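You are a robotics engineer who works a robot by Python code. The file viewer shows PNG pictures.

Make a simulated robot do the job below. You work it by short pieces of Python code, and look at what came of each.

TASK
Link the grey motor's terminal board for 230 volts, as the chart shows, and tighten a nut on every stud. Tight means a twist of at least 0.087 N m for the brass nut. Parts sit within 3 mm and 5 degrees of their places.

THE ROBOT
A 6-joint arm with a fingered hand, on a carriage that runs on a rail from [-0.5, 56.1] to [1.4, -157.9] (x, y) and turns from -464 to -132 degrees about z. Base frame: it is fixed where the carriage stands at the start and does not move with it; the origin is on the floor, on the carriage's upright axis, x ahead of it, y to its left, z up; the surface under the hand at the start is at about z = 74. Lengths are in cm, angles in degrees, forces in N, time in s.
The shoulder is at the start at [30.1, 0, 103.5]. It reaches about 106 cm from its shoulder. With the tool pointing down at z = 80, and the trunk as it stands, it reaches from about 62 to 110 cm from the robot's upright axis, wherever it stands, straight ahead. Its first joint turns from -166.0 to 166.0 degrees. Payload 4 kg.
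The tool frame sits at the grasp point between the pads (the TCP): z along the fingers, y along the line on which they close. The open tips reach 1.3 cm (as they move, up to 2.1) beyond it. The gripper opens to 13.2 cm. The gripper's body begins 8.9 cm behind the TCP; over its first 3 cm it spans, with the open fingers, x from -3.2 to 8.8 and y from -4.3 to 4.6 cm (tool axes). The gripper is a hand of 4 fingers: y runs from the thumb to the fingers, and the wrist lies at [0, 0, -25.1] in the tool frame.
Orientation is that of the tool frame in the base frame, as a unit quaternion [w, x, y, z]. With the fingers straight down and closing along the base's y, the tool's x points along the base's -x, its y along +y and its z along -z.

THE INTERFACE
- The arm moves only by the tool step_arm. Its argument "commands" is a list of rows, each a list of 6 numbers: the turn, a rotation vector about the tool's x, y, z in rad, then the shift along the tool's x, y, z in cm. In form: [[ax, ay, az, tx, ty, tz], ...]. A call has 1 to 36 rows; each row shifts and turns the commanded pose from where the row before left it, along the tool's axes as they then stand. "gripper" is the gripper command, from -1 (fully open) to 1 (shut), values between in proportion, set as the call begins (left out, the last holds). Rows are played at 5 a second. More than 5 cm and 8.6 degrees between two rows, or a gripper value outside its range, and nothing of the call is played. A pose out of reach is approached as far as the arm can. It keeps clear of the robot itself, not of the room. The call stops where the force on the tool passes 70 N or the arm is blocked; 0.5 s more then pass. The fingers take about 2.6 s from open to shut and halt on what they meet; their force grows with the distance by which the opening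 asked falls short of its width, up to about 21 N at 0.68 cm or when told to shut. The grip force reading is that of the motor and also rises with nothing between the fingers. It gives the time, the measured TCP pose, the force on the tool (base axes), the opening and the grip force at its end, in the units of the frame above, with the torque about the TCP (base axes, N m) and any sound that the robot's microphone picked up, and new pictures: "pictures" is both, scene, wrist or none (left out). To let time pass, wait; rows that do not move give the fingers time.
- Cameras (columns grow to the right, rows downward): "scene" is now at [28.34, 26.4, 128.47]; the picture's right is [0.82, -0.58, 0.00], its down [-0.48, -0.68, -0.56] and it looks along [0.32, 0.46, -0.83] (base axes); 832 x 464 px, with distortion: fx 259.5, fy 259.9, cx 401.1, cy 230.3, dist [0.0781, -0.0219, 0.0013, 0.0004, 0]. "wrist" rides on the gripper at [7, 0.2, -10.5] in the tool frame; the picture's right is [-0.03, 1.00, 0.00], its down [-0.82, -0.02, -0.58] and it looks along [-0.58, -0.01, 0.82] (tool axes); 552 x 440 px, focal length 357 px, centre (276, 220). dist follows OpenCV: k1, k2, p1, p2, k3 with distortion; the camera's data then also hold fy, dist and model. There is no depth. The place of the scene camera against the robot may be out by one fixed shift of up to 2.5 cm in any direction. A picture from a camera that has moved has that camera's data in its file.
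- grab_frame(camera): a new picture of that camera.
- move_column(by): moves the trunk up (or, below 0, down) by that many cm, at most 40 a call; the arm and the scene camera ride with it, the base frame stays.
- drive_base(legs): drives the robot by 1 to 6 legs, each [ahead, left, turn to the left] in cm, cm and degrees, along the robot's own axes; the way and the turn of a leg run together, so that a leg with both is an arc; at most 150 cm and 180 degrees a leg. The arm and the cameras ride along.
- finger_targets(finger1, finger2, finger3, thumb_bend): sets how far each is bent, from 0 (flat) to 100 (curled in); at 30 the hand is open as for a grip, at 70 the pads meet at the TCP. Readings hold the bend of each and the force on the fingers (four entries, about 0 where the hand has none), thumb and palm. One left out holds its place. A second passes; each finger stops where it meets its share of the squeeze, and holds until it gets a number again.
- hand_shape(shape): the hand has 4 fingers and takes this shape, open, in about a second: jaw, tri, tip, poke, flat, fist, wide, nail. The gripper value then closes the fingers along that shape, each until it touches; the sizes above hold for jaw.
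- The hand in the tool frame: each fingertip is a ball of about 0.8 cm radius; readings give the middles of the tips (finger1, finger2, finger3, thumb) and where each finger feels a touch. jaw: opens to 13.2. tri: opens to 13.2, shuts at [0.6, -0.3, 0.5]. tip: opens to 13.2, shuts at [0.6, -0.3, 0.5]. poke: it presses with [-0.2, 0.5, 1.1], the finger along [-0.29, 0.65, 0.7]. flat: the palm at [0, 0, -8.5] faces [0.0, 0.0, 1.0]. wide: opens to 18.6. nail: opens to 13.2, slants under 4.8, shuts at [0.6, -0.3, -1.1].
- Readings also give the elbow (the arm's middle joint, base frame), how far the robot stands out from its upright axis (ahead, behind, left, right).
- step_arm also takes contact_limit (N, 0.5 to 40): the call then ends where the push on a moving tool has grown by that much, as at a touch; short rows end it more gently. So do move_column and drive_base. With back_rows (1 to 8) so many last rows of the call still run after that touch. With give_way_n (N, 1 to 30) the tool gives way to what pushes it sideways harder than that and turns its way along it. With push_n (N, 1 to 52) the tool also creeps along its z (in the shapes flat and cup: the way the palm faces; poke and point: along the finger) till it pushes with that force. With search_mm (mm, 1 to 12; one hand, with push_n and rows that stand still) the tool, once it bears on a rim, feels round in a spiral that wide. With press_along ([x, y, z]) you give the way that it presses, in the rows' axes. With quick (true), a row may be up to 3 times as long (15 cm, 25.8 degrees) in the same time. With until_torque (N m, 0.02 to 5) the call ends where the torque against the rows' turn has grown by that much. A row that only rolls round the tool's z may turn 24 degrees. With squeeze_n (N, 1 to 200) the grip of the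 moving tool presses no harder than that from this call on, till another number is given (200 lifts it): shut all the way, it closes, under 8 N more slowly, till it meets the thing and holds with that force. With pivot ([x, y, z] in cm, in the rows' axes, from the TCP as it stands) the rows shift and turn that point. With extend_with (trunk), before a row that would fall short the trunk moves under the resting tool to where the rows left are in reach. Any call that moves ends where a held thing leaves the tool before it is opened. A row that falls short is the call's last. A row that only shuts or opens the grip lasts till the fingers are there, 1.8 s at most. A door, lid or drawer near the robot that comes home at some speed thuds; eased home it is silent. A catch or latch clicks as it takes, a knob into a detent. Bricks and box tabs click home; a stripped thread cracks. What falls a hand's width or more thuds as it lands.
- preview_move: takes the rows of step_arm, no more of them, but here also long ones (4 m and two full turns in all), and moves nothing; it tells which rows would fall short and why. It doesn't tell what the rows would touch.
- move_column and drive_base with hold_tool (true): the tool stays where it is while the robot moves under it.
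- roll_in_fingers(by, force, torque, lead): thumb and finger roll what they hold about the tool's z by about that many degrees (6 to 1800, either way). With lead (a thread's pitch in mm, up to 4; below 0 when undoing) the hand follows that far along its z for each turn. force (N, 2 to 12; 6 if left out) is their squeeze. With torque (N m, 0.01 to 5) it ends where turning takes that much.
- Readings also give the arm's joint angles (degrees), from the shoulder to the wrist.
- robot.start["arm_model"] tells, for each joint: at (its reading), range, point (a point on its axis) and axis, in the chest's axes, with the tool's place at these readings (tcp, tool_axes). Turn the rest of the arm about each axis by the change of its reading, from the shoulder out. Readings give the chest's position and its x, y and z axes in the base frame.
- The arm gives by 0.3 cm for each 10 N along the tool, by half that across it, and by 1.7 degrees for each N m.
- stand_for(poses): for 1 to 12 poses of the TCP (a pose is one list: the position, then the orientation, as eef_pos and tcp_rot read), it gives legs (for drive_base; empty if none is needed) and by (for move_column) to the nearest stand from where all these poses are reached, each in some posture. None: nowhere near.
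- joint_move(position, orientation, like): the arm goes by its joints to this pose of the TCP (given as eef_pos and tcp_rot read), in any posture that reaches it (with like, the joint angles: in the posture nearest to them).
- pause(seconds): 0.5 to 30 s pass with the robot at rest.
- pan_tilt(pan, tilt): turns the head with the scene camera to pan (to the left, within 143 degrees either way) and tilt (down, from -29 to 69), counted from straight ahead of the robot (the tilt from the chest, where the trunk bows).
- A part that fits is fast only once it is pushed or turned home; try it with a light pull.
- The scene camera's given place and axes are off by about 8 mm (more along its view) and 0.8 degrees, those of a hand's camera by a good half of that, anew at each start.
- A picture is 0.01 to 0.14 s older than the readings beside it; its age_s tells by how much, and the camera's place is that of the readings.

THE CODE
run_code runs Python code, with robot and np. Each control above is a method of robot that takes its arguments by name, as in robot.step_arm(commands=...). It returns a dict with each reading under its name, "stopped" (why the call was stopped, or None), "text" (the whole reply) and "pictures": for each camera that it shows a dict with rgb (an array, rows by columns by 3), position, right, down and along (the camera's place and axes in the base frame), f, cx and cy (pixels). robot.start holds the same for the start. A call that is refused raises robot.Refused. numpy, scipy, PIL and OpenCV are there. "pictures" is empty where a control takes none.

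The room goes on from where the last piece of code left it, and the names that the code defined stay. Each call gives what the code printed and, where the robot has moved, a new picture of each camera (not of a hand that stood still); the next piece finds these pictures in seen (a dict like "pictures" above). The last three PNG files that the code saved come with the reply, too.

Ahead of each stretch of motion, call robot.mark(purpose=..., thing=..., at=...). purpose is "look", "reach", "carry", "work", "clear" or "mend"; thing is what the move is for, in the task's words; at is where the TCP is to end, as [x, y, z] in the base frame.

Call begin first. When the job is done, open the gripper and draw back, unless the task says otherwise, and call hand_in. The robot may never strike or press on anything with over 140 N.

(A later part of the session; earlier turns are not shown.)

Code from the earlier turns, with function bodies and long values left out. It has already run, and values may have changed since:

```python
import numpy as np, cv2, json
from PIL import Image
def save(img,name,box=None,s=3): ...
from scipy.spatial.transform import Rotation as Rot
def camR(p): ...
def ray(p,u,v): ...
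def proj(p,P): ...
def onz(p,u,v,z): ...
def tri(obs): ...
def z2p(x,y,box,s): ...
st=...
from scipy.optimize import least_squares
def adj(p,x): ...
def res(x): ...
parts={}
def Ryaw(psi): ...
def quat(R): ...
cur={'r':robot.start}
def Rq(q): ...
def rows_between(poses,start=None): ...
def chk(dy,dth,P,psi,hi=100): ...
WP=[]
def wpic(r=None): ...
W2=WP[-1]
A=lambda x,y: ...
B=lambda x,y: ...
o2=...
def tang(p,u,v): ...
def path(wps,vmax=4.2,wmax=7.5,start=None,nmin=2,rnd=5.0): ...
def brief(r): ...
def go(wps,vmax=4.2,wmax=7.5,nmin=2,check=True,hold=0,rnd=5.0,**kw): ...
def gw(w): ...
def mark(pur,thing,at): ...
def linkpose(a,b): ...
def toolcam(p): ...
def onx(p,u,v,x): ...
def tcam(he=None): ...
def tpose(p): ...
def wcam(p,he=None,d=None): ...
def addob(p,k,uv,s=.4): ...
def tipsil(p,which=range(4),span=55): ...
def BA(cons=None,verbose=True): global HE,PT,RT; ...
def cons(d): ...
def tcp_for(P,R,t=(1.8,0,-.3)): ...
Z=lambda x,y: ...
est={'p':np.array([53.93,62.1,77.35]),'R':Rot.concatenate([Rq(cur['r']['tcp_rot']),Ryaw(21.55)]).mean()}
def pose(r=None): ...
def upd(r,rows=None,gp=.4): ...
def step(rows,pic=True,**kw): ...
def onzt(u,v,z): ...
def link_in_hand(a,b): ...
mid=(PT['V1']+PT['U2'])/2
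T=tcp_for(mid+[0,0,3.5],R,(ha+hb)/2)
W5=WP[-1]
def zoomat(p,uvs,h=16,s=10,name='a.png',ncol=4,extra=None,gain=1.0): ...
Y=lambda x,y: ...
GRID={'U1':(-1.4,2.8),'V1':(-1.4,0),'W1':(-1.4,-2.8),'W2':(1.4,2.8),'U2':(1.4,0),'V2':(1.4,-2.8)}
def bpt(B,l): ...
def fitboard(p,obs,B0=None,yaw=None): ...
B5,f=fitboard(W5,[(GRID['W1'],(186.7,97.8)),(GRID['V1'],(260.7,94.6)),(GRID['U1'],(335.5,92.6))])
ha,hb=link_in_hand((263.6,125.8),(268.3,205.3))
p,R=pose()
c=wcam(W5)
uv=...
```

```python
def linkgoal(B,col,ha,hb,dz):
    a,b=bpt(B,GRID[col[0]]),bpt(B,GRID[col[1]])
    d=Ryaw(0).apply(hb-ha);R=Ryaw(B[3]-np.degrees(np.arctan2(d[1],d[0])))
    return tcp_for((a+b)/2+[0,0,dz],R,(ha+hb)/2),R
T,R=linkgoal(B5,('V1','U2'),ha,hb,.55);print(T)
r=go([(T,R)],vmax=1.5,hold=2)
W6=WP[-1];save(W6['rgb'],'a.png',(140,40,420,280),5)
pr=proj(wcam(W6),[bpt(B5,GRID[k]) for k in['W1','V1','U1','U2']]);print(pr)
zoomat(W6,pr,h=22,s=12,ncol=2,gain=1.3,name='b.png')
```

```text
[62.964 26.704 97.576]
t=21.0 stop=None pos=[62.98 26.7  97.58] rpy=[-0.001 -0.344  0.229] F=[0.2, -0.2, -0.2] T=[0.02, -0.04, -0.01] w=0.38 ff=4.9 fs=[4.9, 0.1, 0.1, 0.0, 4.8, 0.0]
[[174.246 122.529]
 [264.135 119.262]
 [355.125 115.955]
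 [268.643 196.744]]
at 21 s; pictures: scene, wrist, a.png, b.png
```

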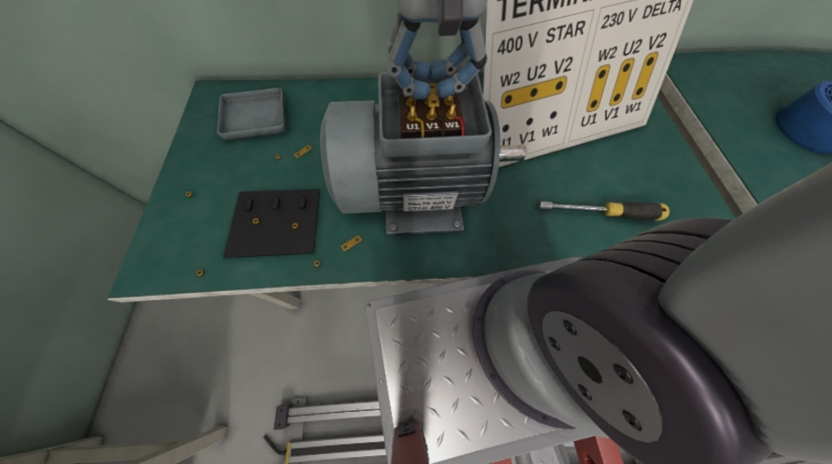

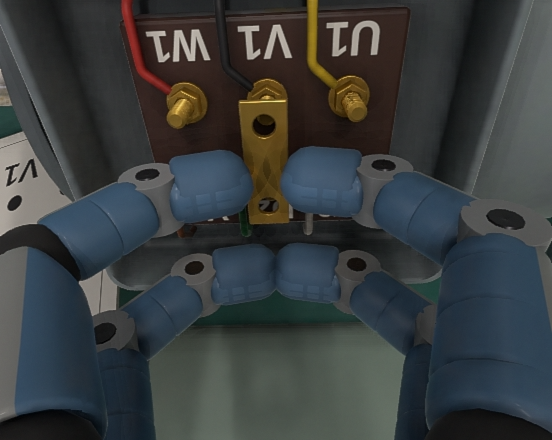

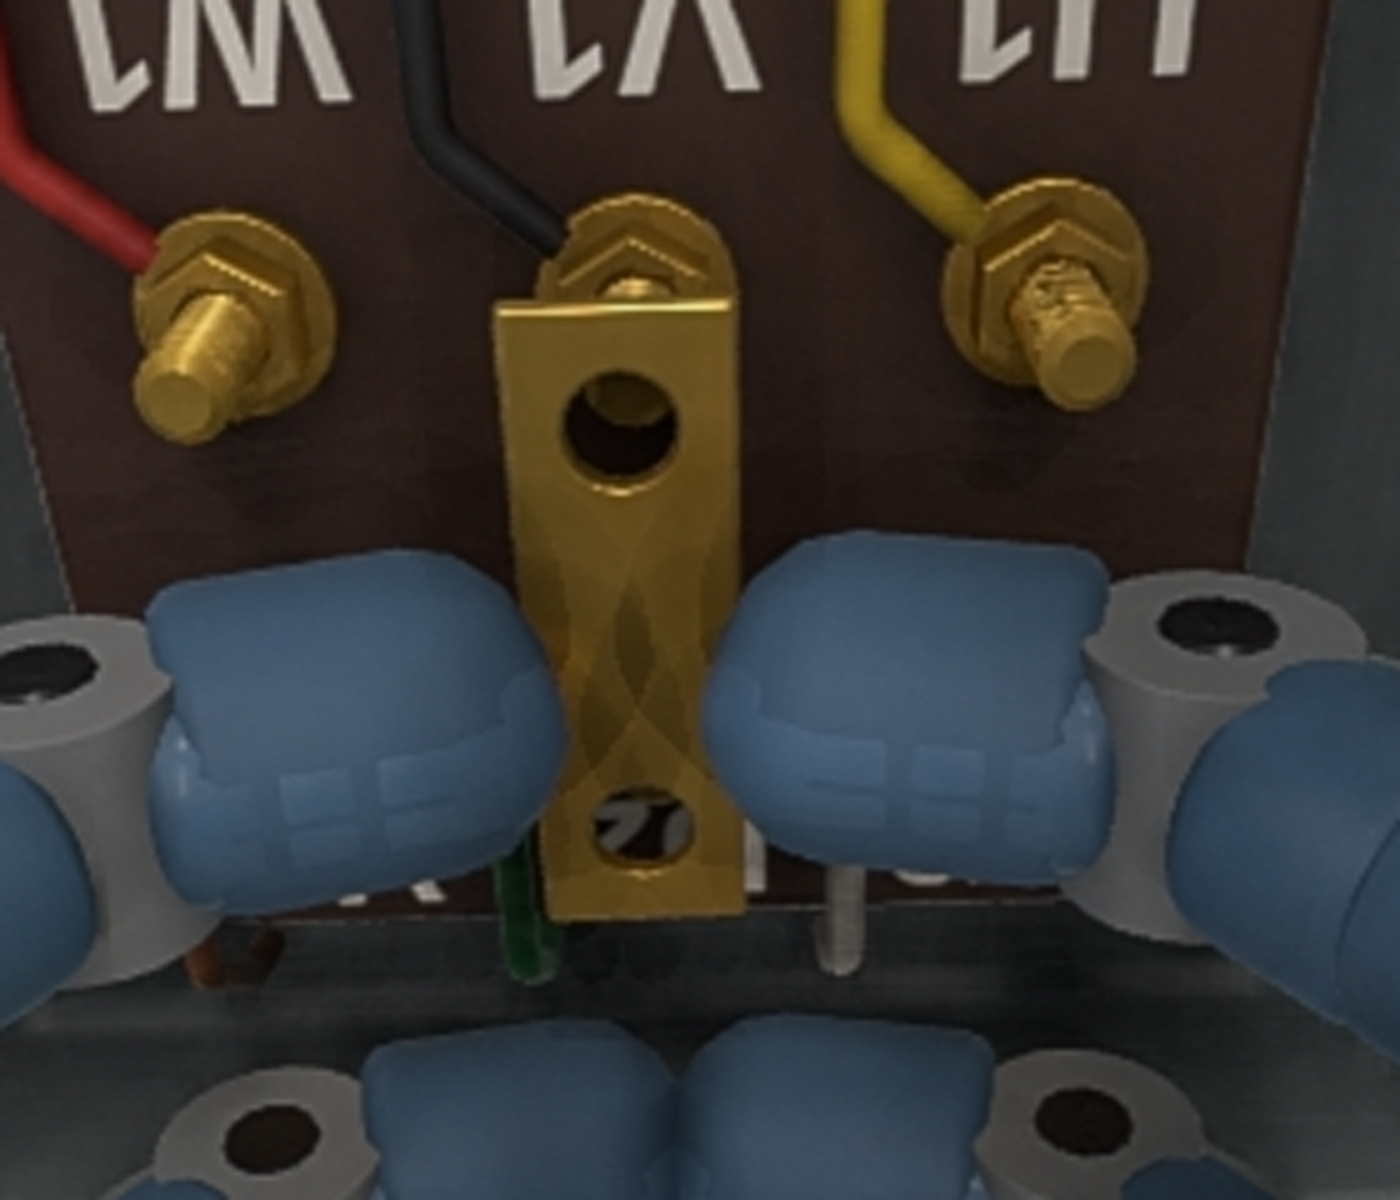

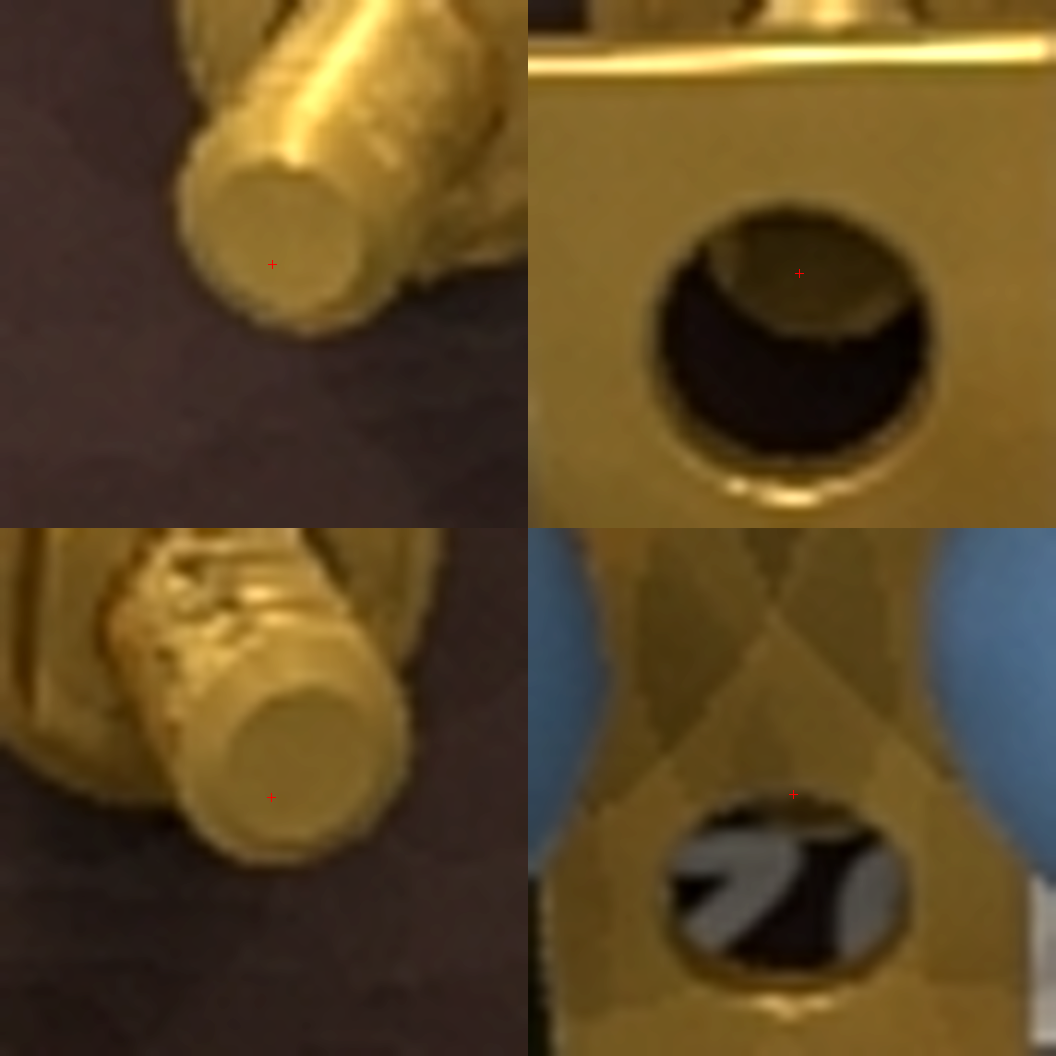

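```python
B6,f=fitboard(W6,[(GRID['W1'],(175.6,120.2)),(GRID['U1'],(357.5,112.7))]);print(B6,f)
T,R=linkgoal(B6,('V1','U2'),ha,hb,.3);print(T,pose()[0])
T2=T-[0,0,.75]
rows=rows_between([(T,R),(T,R),(T-[0,0,.25],R),(T-[0,0,.5],R),(T2,R)])+[[0]*6]*2
r=step(rows,contact_limit=3);print(r.get('mean force'))
W7=WP[-1];save(W7['rgb'],'a.png',(140,40,420,280),5)
```

```text
[60.987 26.617 97.405  0.885] [-0. -0. -0. -0.]
[62.872 26.779 97.339] [62.97  26.702 97.578]
t=22.6 stop=None pos=[62.9  26.81 96.63] rpy=[-0.002 -0.344  0.688] F=[-1.0, 0.0, -0.2] T=[-0.02, -0.03, -0.01] w=0.38 ff=4.9 fs=[4.8, 0.0, 0.1, 0.0, 4.9, 0.1]
[0.27, 0.12, -0.12]
at 23 s; pictures: scene, wrist, a.png
```

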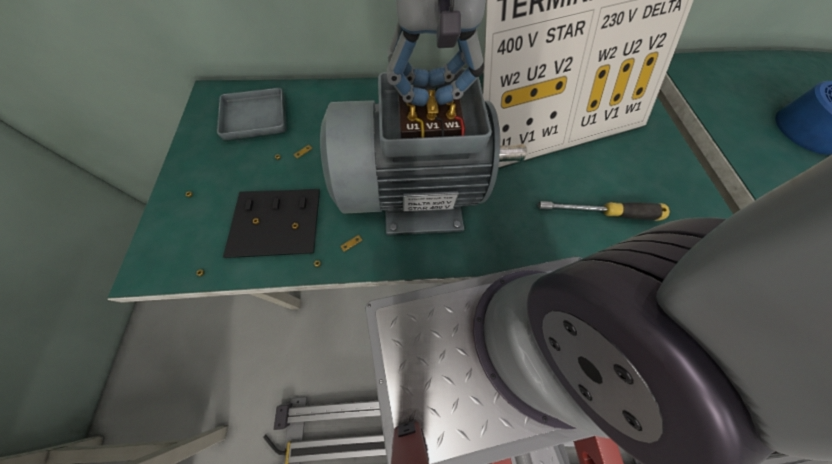

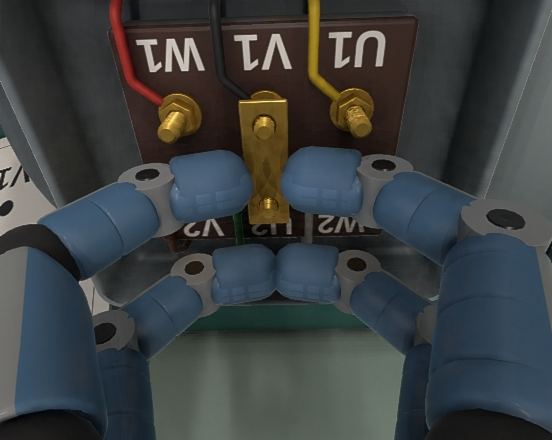

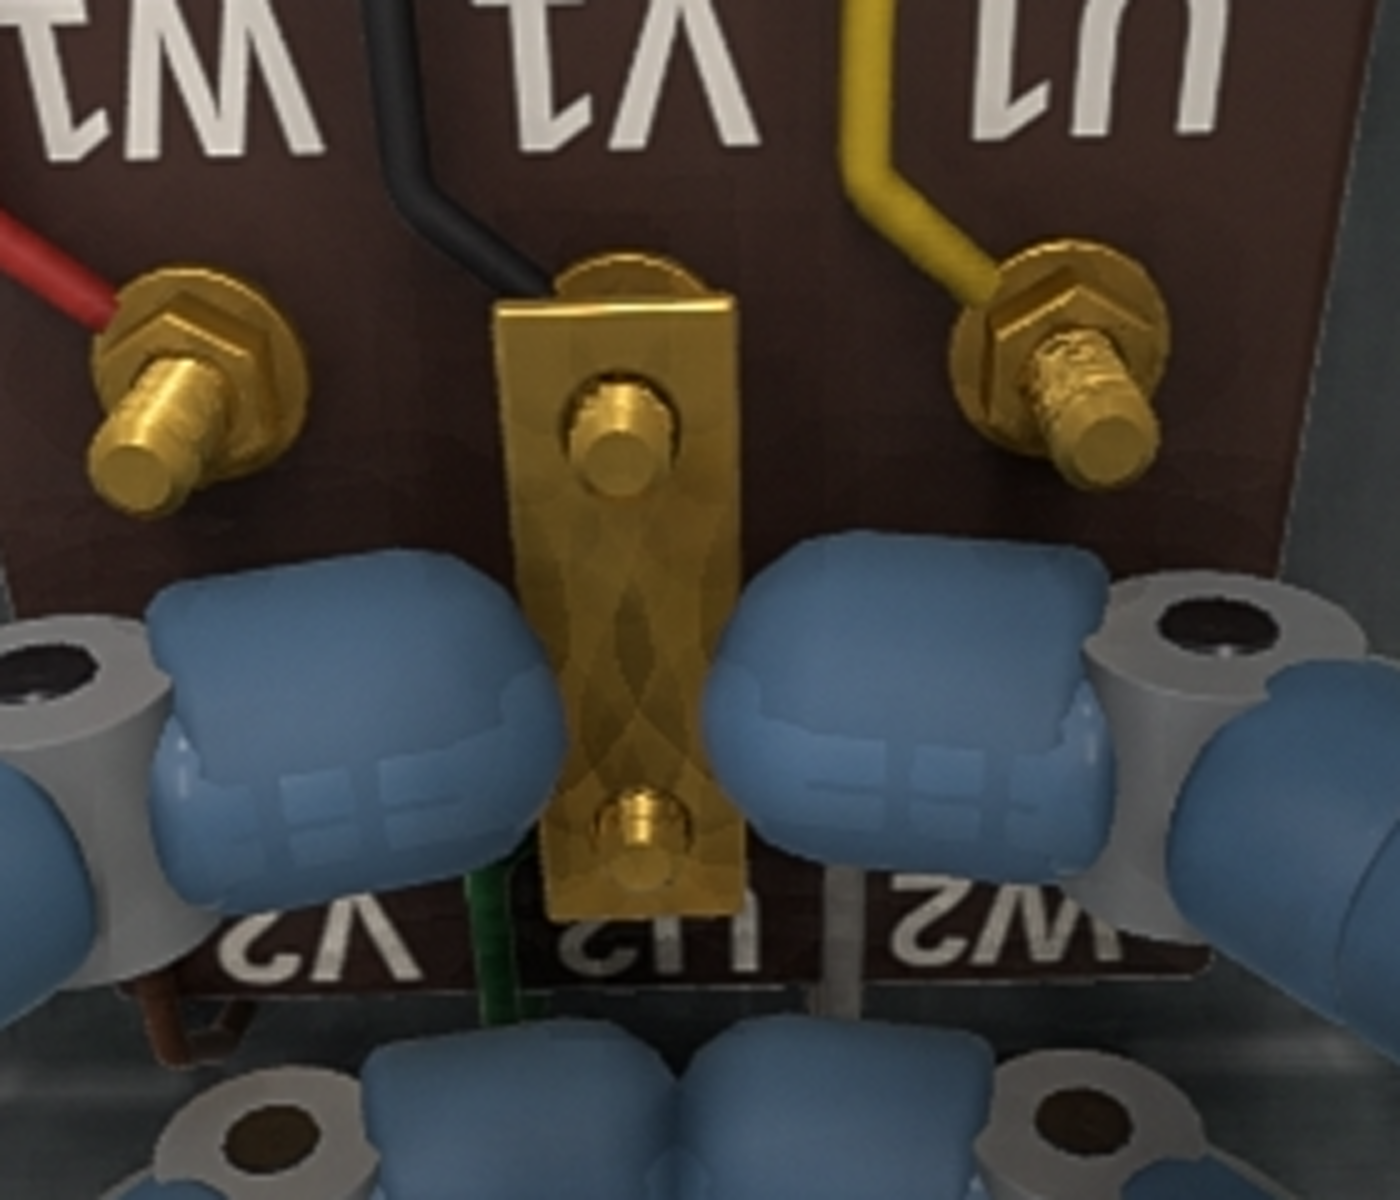

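```python
r=step([[0,0,0,0,0,.2]]*3+[[0]*6],contact_limit=2);W8=WP[-1]
mark('clear','link',pose()[0]+[0,0,3])
r=step([[0]*6]*2,gripper=gw(1.8),pic=False)
r=go([(pose()[0]+[0,0,3.5],pose()[1])],vmax=2.5,gripper=gw(2.4))
W9=WP[-1];save(W9['rgb'],'a.png',(140,0,420,240),5);save(W8['rgb'],'b.png',(140,40,420,280),4)
```

```text
t=23.6 stop=None pos=[62.79 26.74 96.  ] rpy=[-0.002 -0.344  0.688] F=[0.2, -0.2, -0.5] T=[0.01, -0.02, -0.03] w=0.38 ff=4.7 fs=[4.8, 0.0, 0.0, 0.0, 4.8, 0.0]
t=25.0 stop=None pos=[62.79 26.74 95.99] rpy=[-0.002 -0.344  0.688] F=[1.2, 0.2, 0.4] T=[-0.02, -0.02, 0.02] w=1.77 ff=0.0 fs=[0.0, 0.0, 0.0, 0.0, 0.0, 0.0]
t=26.1 stop=None pos=[62.81 26.7  99.45] rpy=[-0.002 -0.344  0.688] F=[1.0, 0.1, -0.5] T=[-0.02, -0.02, -0.02] w=2.25 ff=0.1 fs=[0.1, 0.1, 0.0, 0.1, 0.0, 0.1]
at 26 s; pictures: scene, wrist, a.png, b.png
```

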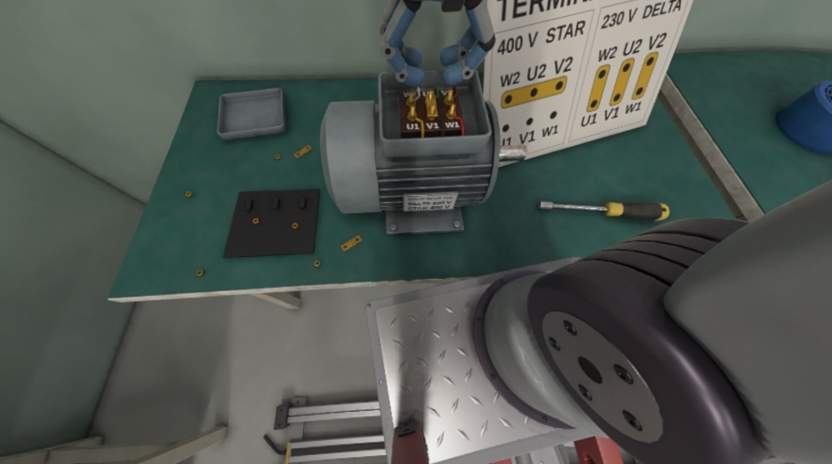

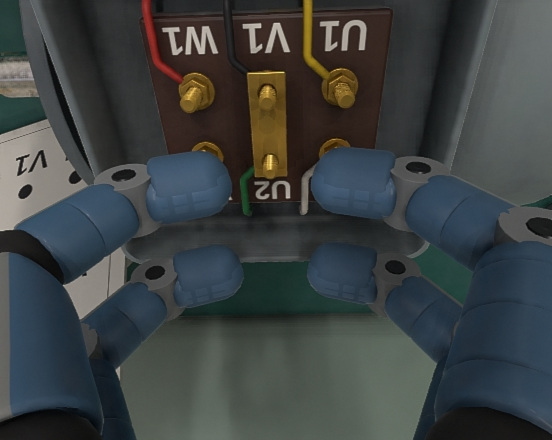

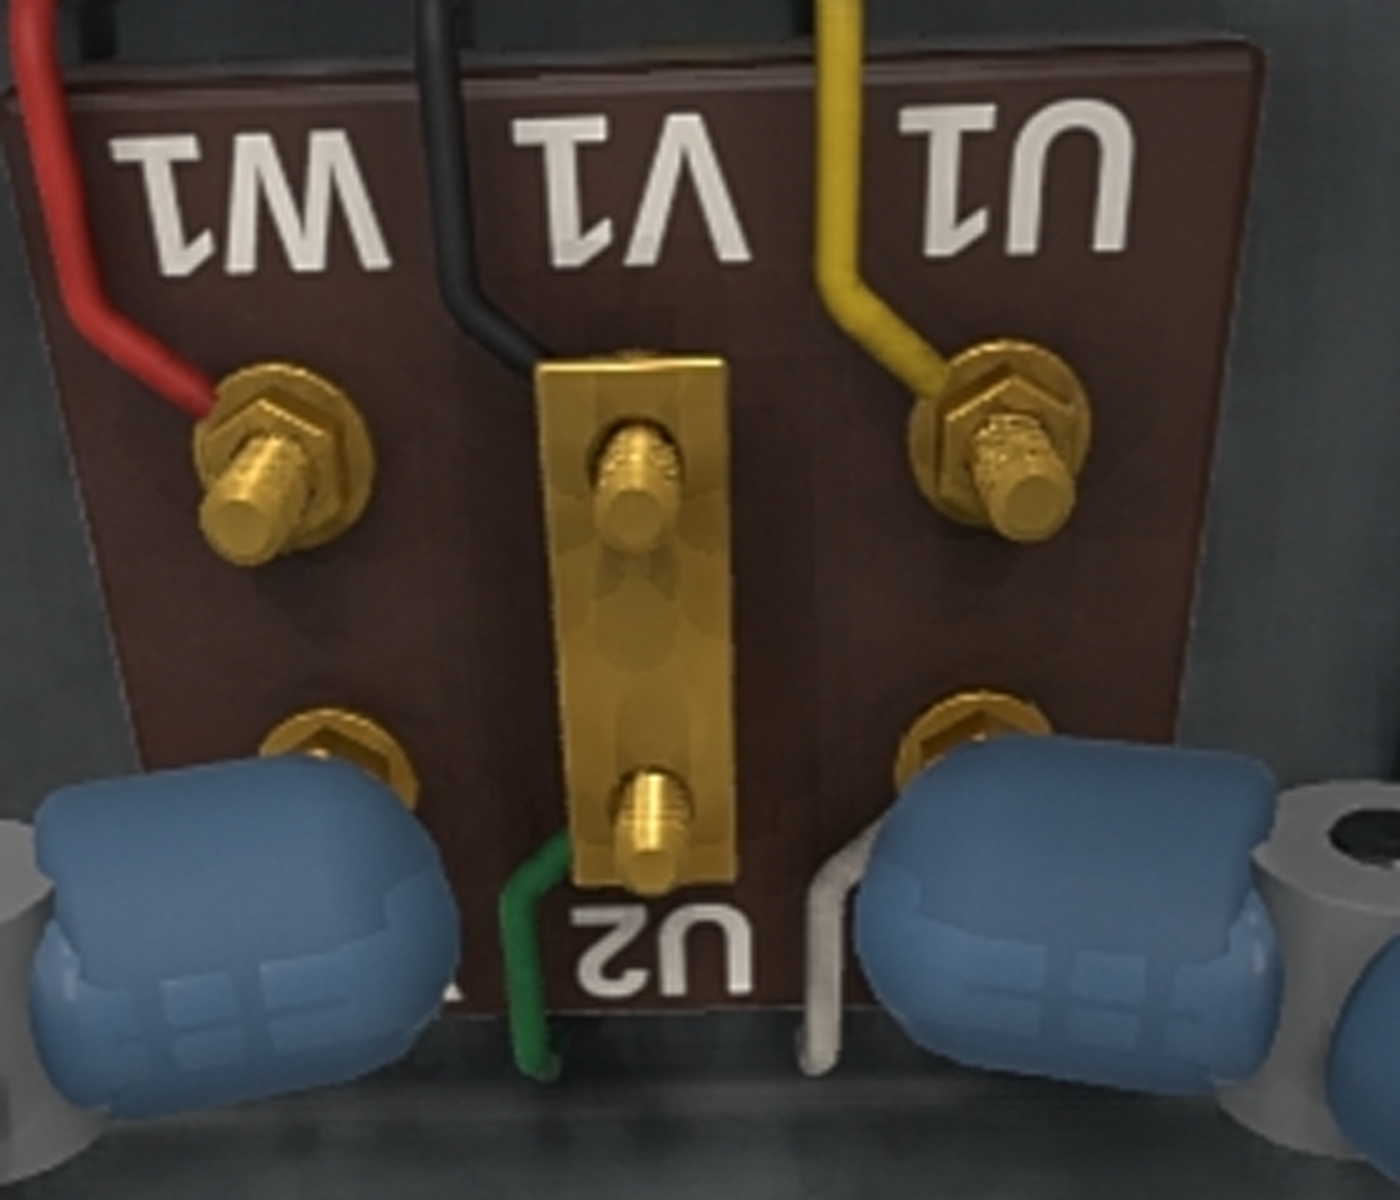

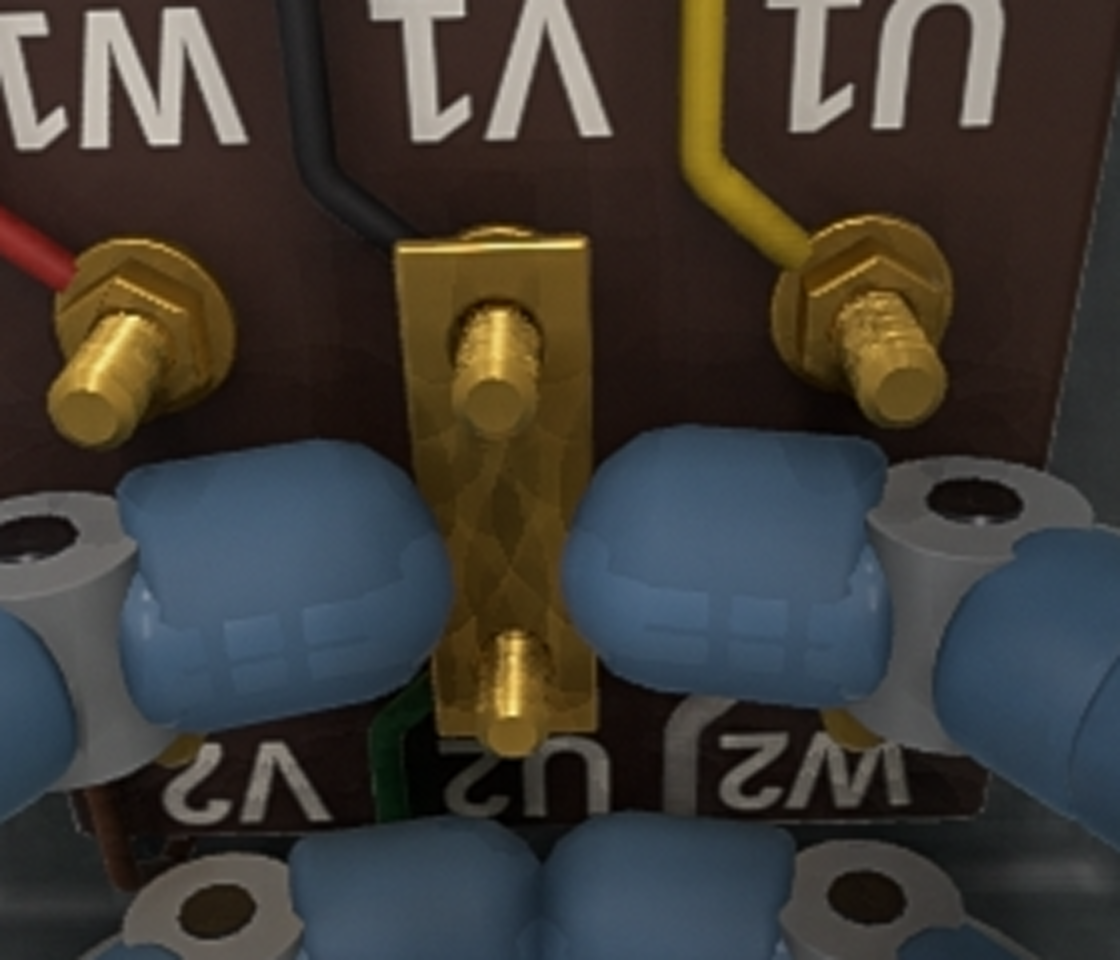

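```python
Y4=lambda x,y:z2p(x,y,(140,40),4);Y0=lambda x,y:z2p(x,y,(140,0),5)
views=[(W5,{'W1':(186.7,97.8),'V1':(260.7,94.6),'U1':(335.5,92.6),'a':Y(378,49),'b':Y(1068,30)}),
(W6,{'W1':(175.6,120.2),'U1':(357.5,112.7),'a':Y(352,100),'b':Y(1190,75)}),
(W7,{'W1':Y(135,473),'V1':Y(622,456),'U1':Y(1108,447),'U2':Y(644,868),'a':Y(325,154),'b':Y(1215,132)}),
(W8,{'W1':Y4(88,410),'V1':Y4(494,400),'U1':Y4(903,391),'U2':Y4(512,733),'a':Y4(247,143),'b':Y4(990,128)}),
(W9,{'W1':Y0(238,523),'V1':Y0(634,513),'U1':Y0(1032,502),'U2':Y0(652,862),'a':Y0(390,267),'b':Y0(1127,250)})]
def bpt6(B,l):
    l=np.atleast_2d(np.array(l,float))
    if l.shape[1]==2:l=np.c_[l,np.zeros(len(l))]
    return B[:3]+Rot.from_euler('xyz',[B[4],B[5],B[3]],degrees=True).apply(l)
def res(x):
    zb=x[0];L={'a':(x[1],x[2],zb),'b':(x[3],x[4],zb)};L.update({k:(*v,0) for k,v in GRID.items()});r=[]
    for i,(p,o) in enumerate(views):
        Bv=np.r_[x[7+4*i:11+4*i],x[5:7]];c=wcam(p)
        for k,uv in o.items():r.append((proj(c,bpt6(Bv,L[k]))[0]-uv)/.3)
    r.append(x[5:7]/.5);return np.concatenate(r)
o=least_squares(res,np.r_[-1.8,-3,-1.5,-3,3.5,0,0,np.tile([61,26.6,97.4,.7],5)]);print(o.cost,o.x[:7]);print(o.x[7:].reshape(5,4))
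print(np.sqrt(np.diag(np.linalg.inv(o.jac.T@o.jac)))[:11])
ZB=o.x[0];BV=[np.r_[b,o.x[5:7]] for b in o.x[7:].reshape(5,4)]
gx,gy=np.meshgrid(np.arange(-4.2,4.2,.02),np.arange(-4.6,4.6,.02),indexing='ij')
def rect(p,Bv):
    uv=proj(wcam(p),bpt6(Bv,np.c_[gx.ravel(),gy.ravel(),np.full(gx.size,ZB)])).astype(np.float32)
    return cv2.remap(p['rgb'],uv[:,0].reshape(gx.shape),uv[:,1].reshape(gx.shape),cv2.INTER_CUBIC)
Image.fromarray(np.vstack([np.hstack([rect(views[i][0],BV[i]) for i in(0,2,3)]),np.hstack([rect(W9,BV[4]),rect(W6,BV[1]),(rect(W9,BV[4])//2+rect(W8,BV[3])//2)])])).save('a.png')
```

```text
24.79022944620196 [-1.768 -2.736 -1.807 -2.687  3.65   0.021 -0.114]
[[61.076 26.552 97.392  0.594]
 [60.975 26.616 97.42   0.748]
 [61.012 26.635 97.392  0.561]
 [60.997 26.607 97.34   0.365]
 [60.967 26.587 97.407  0.437]]
[0.105 0.023 0.021 0.023 0.028 0.307 0.24  0.009 0.006 0.031 0.145]
at 26 s; pictures: a.png
```

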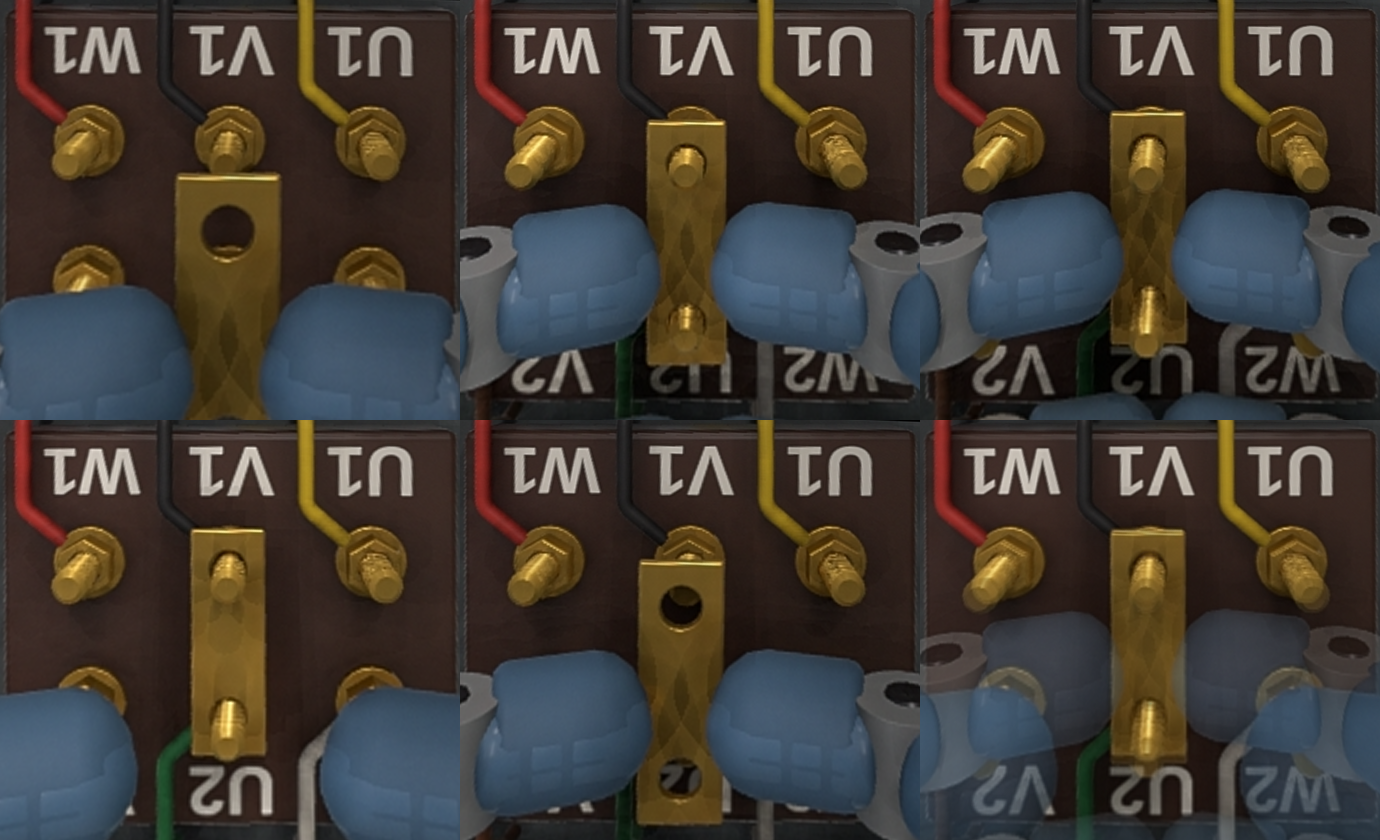

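```python
def white(im): return cv2.GaussianBlur(im.astype(np.float32).min(2),(0,0),1.2)
T8=white(rect(W8,BV[3]));T9=white(rect(W9,BV[4]))
boxes=[(T8,22,82,42,82),(T8,22,82,80,144),(T8,22,82,186,228),(T8,22,82,226,278),(T8,22,82,324,366),(T8,22,82,364,418),
(T8,345,396,48,92),(T8,345,396,90,138),(T9,344,396,186,228),(T9,344,396,226,276),(T8,344,396,322,364),(T8,358,396,362,418)]
def track(p,B0=None,verbose=True,extra=[]):
    Bv=np.array(BW if B0 is None else B0,float);c=wcam(p);Bp=Bv.copy()
    for it,m in enumerate((20,8,4)):
        im=cv2.copyMakeBorder(white(rect(p,Bv)),30,30,30,30,cv2.BORDER_REPLICATE);obs=[]
        for T,r0,r1,c0,c1 in boxes:
            M=cv2.matchTemplate(im[r0+30-m:r1+30+m,c0+30-m:c1+30+m],T[r0:r1,c0:c1],cv2.TM_CCOEFF_NORMED)
            i,j=np.unravel_index(M.argmax(),M.shape)
            if M[i,j]<.86 or i in(0,2*m) or j in(0,2*m):continue
            di=.5*(M[i-1,j]-M[i+1,j])/(M[i-1,j]-2*M[i,j]+M[i+1,j]);dj=.5*(M[i,j-1]-M[i,j+1])/(M[i,j-1]-2*M[i,j]+M[i,j+1])
            l=np.array([-4.2+.01*(r0+r1-1),-4.6+.01*(c0+c1-1),ZB])
            obs.append((l,proj(c,bpt6(Bv,l+[.02*(i+di-m),.02*(j+dj-m),0]))[0]))
        obs+=extra
        if len(obs)<2: print('track failed');return None
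        L=np.array([o[0] for o in obs]);U=np.array([o[1] for o in obs])
        o=least_squares(lambda x:np.r_[((proj(c,bpt6(x,L))-U)/.25).ravel(),(x[4:]-Bp[4:])/.25,(x[3]-Bp[3])/.5,(x[:3]-Bp[:3])/.2],Bv,loss='soft_l1');Bv=o.x
    if verbose:print('board',Bv,'n',len(obs),'rms',round(float(np.sqrt(np.mean(o.fun[:-6]**2))*.25),2))
    return Bv
BW=np.array([60.99,26.61,97.39,.5,0,-.1])
for v,b in zip(views,BV):track(v[0]);print('     ',b)
# next link, measured from the first overview with the improved camera model
for k in['L2a','L2b','n5','L3a','L3b','n6']:
    parts[k]=onz(wcam(W2),*o2[k],74.25 if k[0]=='L' else 74.6);print(k,parts[k])
```

```text
board [61.082 26.534 97.328  0.236 -0.007 -0.109] n 6 rms 0.02
      [61.076 26.552 97.392  0.594  0.021 -0.114]
board [60.976 26.6   97.381  0.535 -0.009 -0.1  ] n 6 rms 0.01
      [60.975 26.616 97.42   0.748  0.021 -0.114]
board [61.017 26.624 97.357  0.361 -0.098 -0.151] n 9 rms 0.07
      [61.012 26.635 97.392  0.561  0.021 -0.114]
board [60.997 26.608 97.34   0.375  0.018 -0.092] n 11 rms 0.07
      [60.997 26.607 97.34   0.365  0.021 -0.114]
board [60.979 26.585 97.385  0.412  0.014 -0.119] n 8 rms 0.04
      [60.967 26.587 97.407  0.437  0.021 -0.114]
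L2a [72.263 55.155 74.25 ]
L2b [74.103 53.047 74.25 ]
n5 [71.502 59.58  74.6  ]
L3a [48.366 43.015 74.25 ]
L3b [49.852 40.634 74.25 ]
n6 [45.084 48.168 74.6  ]
at 26 s; pictures: none, as the robot has not moved
```

```python
print([onz(wcam(W2),u,v,76.3)[:2] for u,v in[(378,228),(372,283),(445,227)]])
c,psi=linkpose(parts['L2a'],parts['L2b']);R=Ryaw(psi)
T=tcp_for(c+[0,0,2.2],R,(1.8,-.05,-.3))
mark('reach','link',T-[0,0,2.3])
r=go([([64,32,104],Ryaw(-8)),([T[0]-1,T[1]+1,100],Ryaw(psi+6)),(T+[0,0,8],R),(T,R)],hold=2)
save(WP[-1]['rgb'],'a.png',(180,60,380,260),6)
```

```text
[array([77.9  , 57.761]), array([92.088, 60.879]), array([75.877, 70.201])]
t=29.8 stop=None pos=[74.42 52.71 76.12] rpy=[ -0.209  -0.095 -48.926] F=[0.1, -0.5, -0.7] T=[-0.01, 0.0, 0.02] w=2.24 ff=0.0 fs=[0.0, 0.0, 0.2, 0.0, 0.0, 0.1]
at 30 s; pictures: scene, wrist, a.png
```

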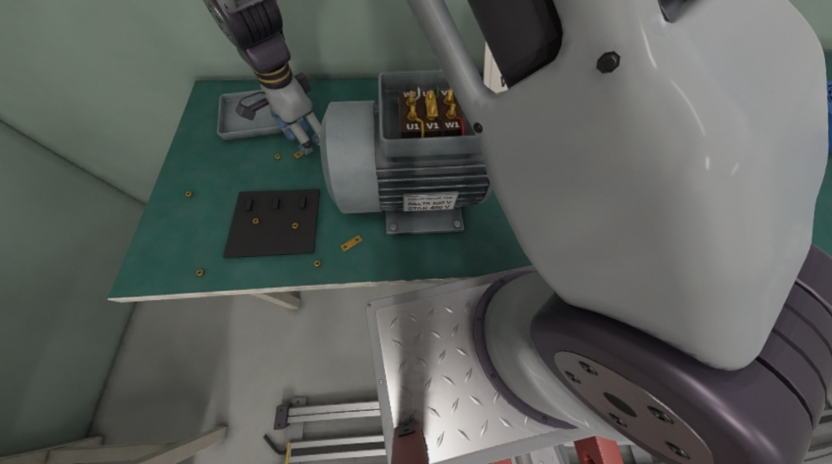

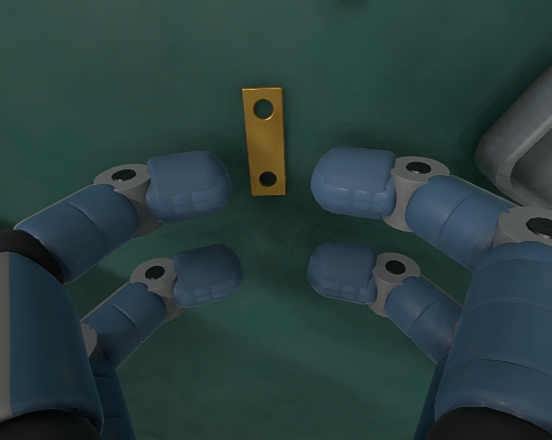

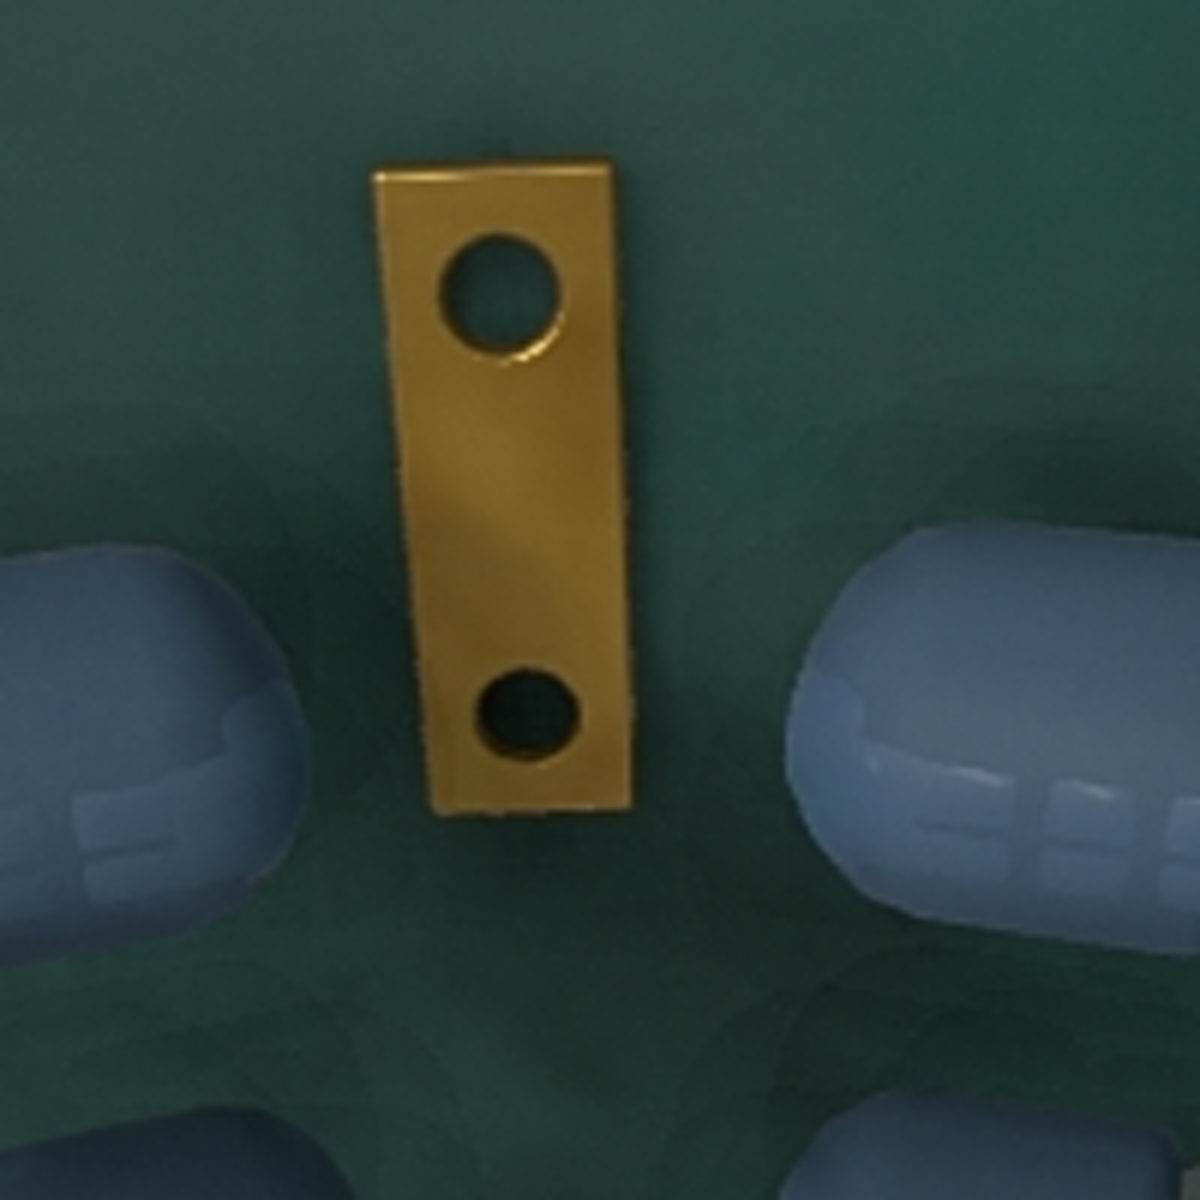

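```python
Z6=lambda x,y:z2p(x,y,(180,60),6)
def link_in_hand(a,b):
    from scipy.optimize import brentq
    z=brentq(lambda z:np.linalg.norm(onzt(*a,z)-onzt(*b,z))-2.8,-3,12);return onzt(*a,z),onzt(*b,z)
a,b=link_in_hand(Z6(501,298),Z6(528,716));print(a,b)
p,R=pose();A_,B_=p+R.apply(a),p+R.apply(b);print(A_,B_)
c,psi=linkpose(A_,B_);R=Ryaw(psi)
T=tcp_for(c+[0,0,.22],R,(1.83,-.08,-.365))
r=go([(T,R)],vmax=1.5,pic=False)
r=step([[0]*6]*6,push_n=3);print(r['mean force'])
if r['wrist_force'][2]>1.5 or sum(r['finger forces'])>1.5:
    r=step([[0]*6]*4,push_n=3,gripper=1,squeeze_n=5,pic=False);print(r['fingertips'])
    mark('carry','link',pose()[0]+[0,0,3])
    r=step([[0,0,0,0,0,-.8]]*3)
save(WP[-1]['rgb'],'a.png',(180,60,380,260),6)
```

```text
[ 3.023 -0.254  2.01 ] [ 0.223 -0.225  2.01 ]
[72.231 54.86  74.128] [74.094 52.77  74.129]
t=30.8 stop=None pos=[74.42 52.44 73.91] rpy=[ -0.361  -0.036 -48.414] F=[-0.1, 0.2, 0.5] T=[0.01, -0.02, 0.01] w=2.24 ff=0.0 fs=[0.0, 0.0, 0.0, 0.1, 0.0, 0.0]
t=32.3 stop=None pos=[74.5  52.53 73.69] rpy=[ -0.256   0.011 -48.414] F=[0.2, -0.3, 3.2] T=[0.01, 0.02, 0.02] w=2.38 ff=0.0 fs=[1.9, 0.3, 0.0, 0.0, 1.0, 0.1]
[-0.21, -0.26, 1.7]
t=33.7 stop=None pos=[74.52 52.54 73.72] rpy=[ -0.256   0.011 -48.414] F=[-0.1, -0.3, 3.3] T=[0.03, 0.0, -0.03] w=0.51 ff=5.0 fs=[1.1, 0.0, 0.1, 0.1, 0.0, 0.0]
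[[1.78, 1.16, -1.08], [-1.83, 0.75, -1.12], [-1.81, -0.61, -1.06], [1.84, -1.4, -1.12]]
t=34.7 stop=None pos=[74.57 52.49 75.9 ] rpy=[ -0.361  -0.036 -48.414] F=[0.4, -1.0, 0.0] T=[-0.02, 0.03, -0.06] w=0.45 ff=4.7 fs=[4.7, 0.1, 0.0, 0.0, 4.7, 0.1]
at 35 s; pictures: scene, wrist, a.png
```

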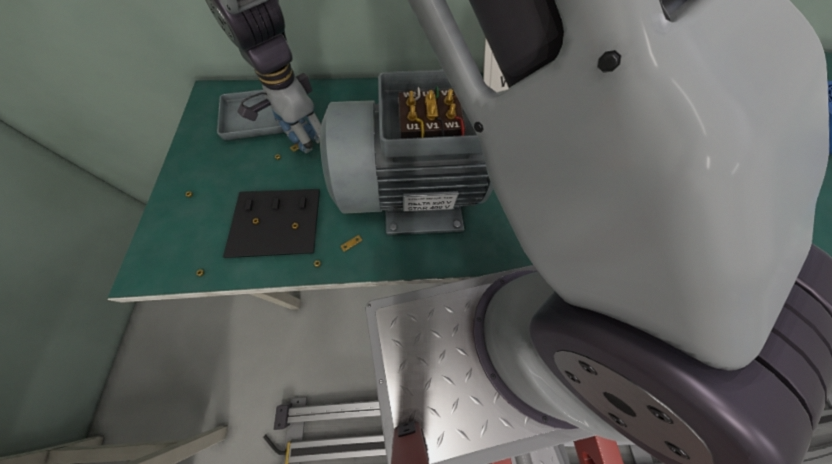

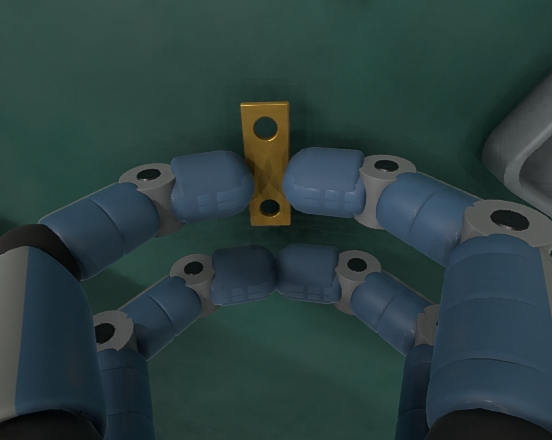

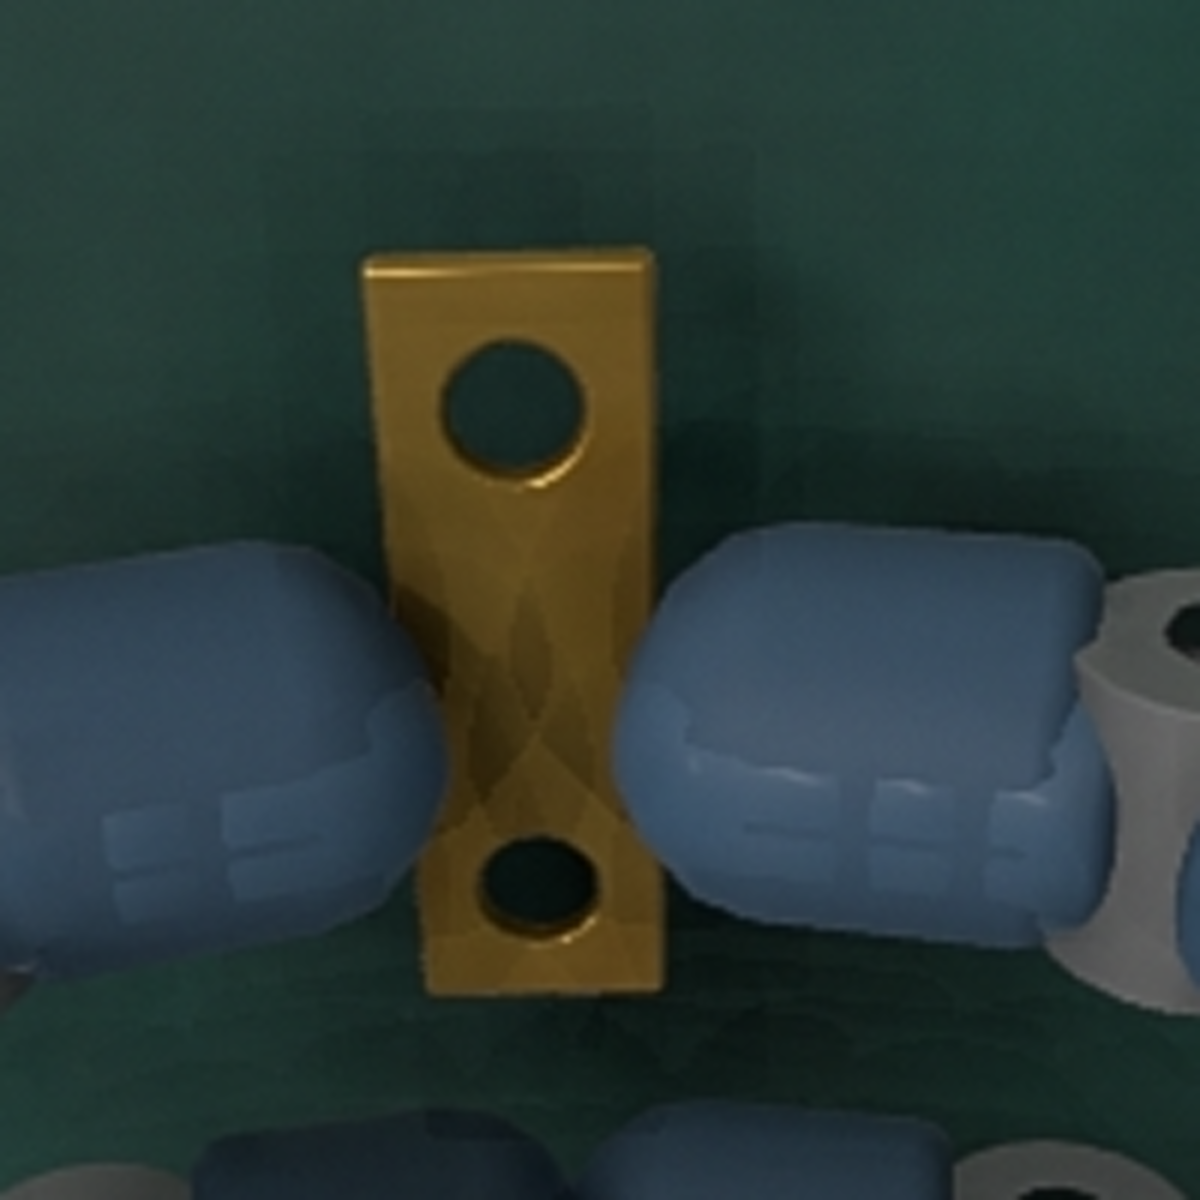

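```python
ha,hb=link_in_hand(Z6(515,413),Z6(540,889));print(ha,hb)
T,R=linkgoal(BW,('W1','V2'),ha,hb,.8);p0,R0=pose()
mark('carry','link',T-[0,0,1.8])
r=go([([p0[0]-.5,p0[1],100],Ryaw(-42)),([66,36,104],Ryaw(-15)),(T+[0,0,4.5],R),(T,R)],hold=2,vmax=4)
Bn=track(WP[-1]);save(WP[-1]['rgb'],'a.png',(180,60,380,260),6)
print(linkgoal(Bn,('W1','V2'),ha,hb,.8)[0]-pose()[0])
```

```text
[ 3.232 -0.094 -0.435] [ 0.432 -0.093 -0.435]
t=38.6 stop=None pos=[62.6  23.81 97.62] rpy=[-0.115 -0.114  0.573] F=[-0.8, -0.4, -0.5] T=[0.01, 0.0, -0.04] w=0.44 ff=5.1 fs=[4.6, 0.1, 0.0, 0.1, 4.6, 0.0]
board [61.061 26.623 97.463  0.316  0.018 -0.097] n 6 rms 0.02
[0.161 0.05  0.127]
at 39 s; pictures: scene, wrist, a.png
```

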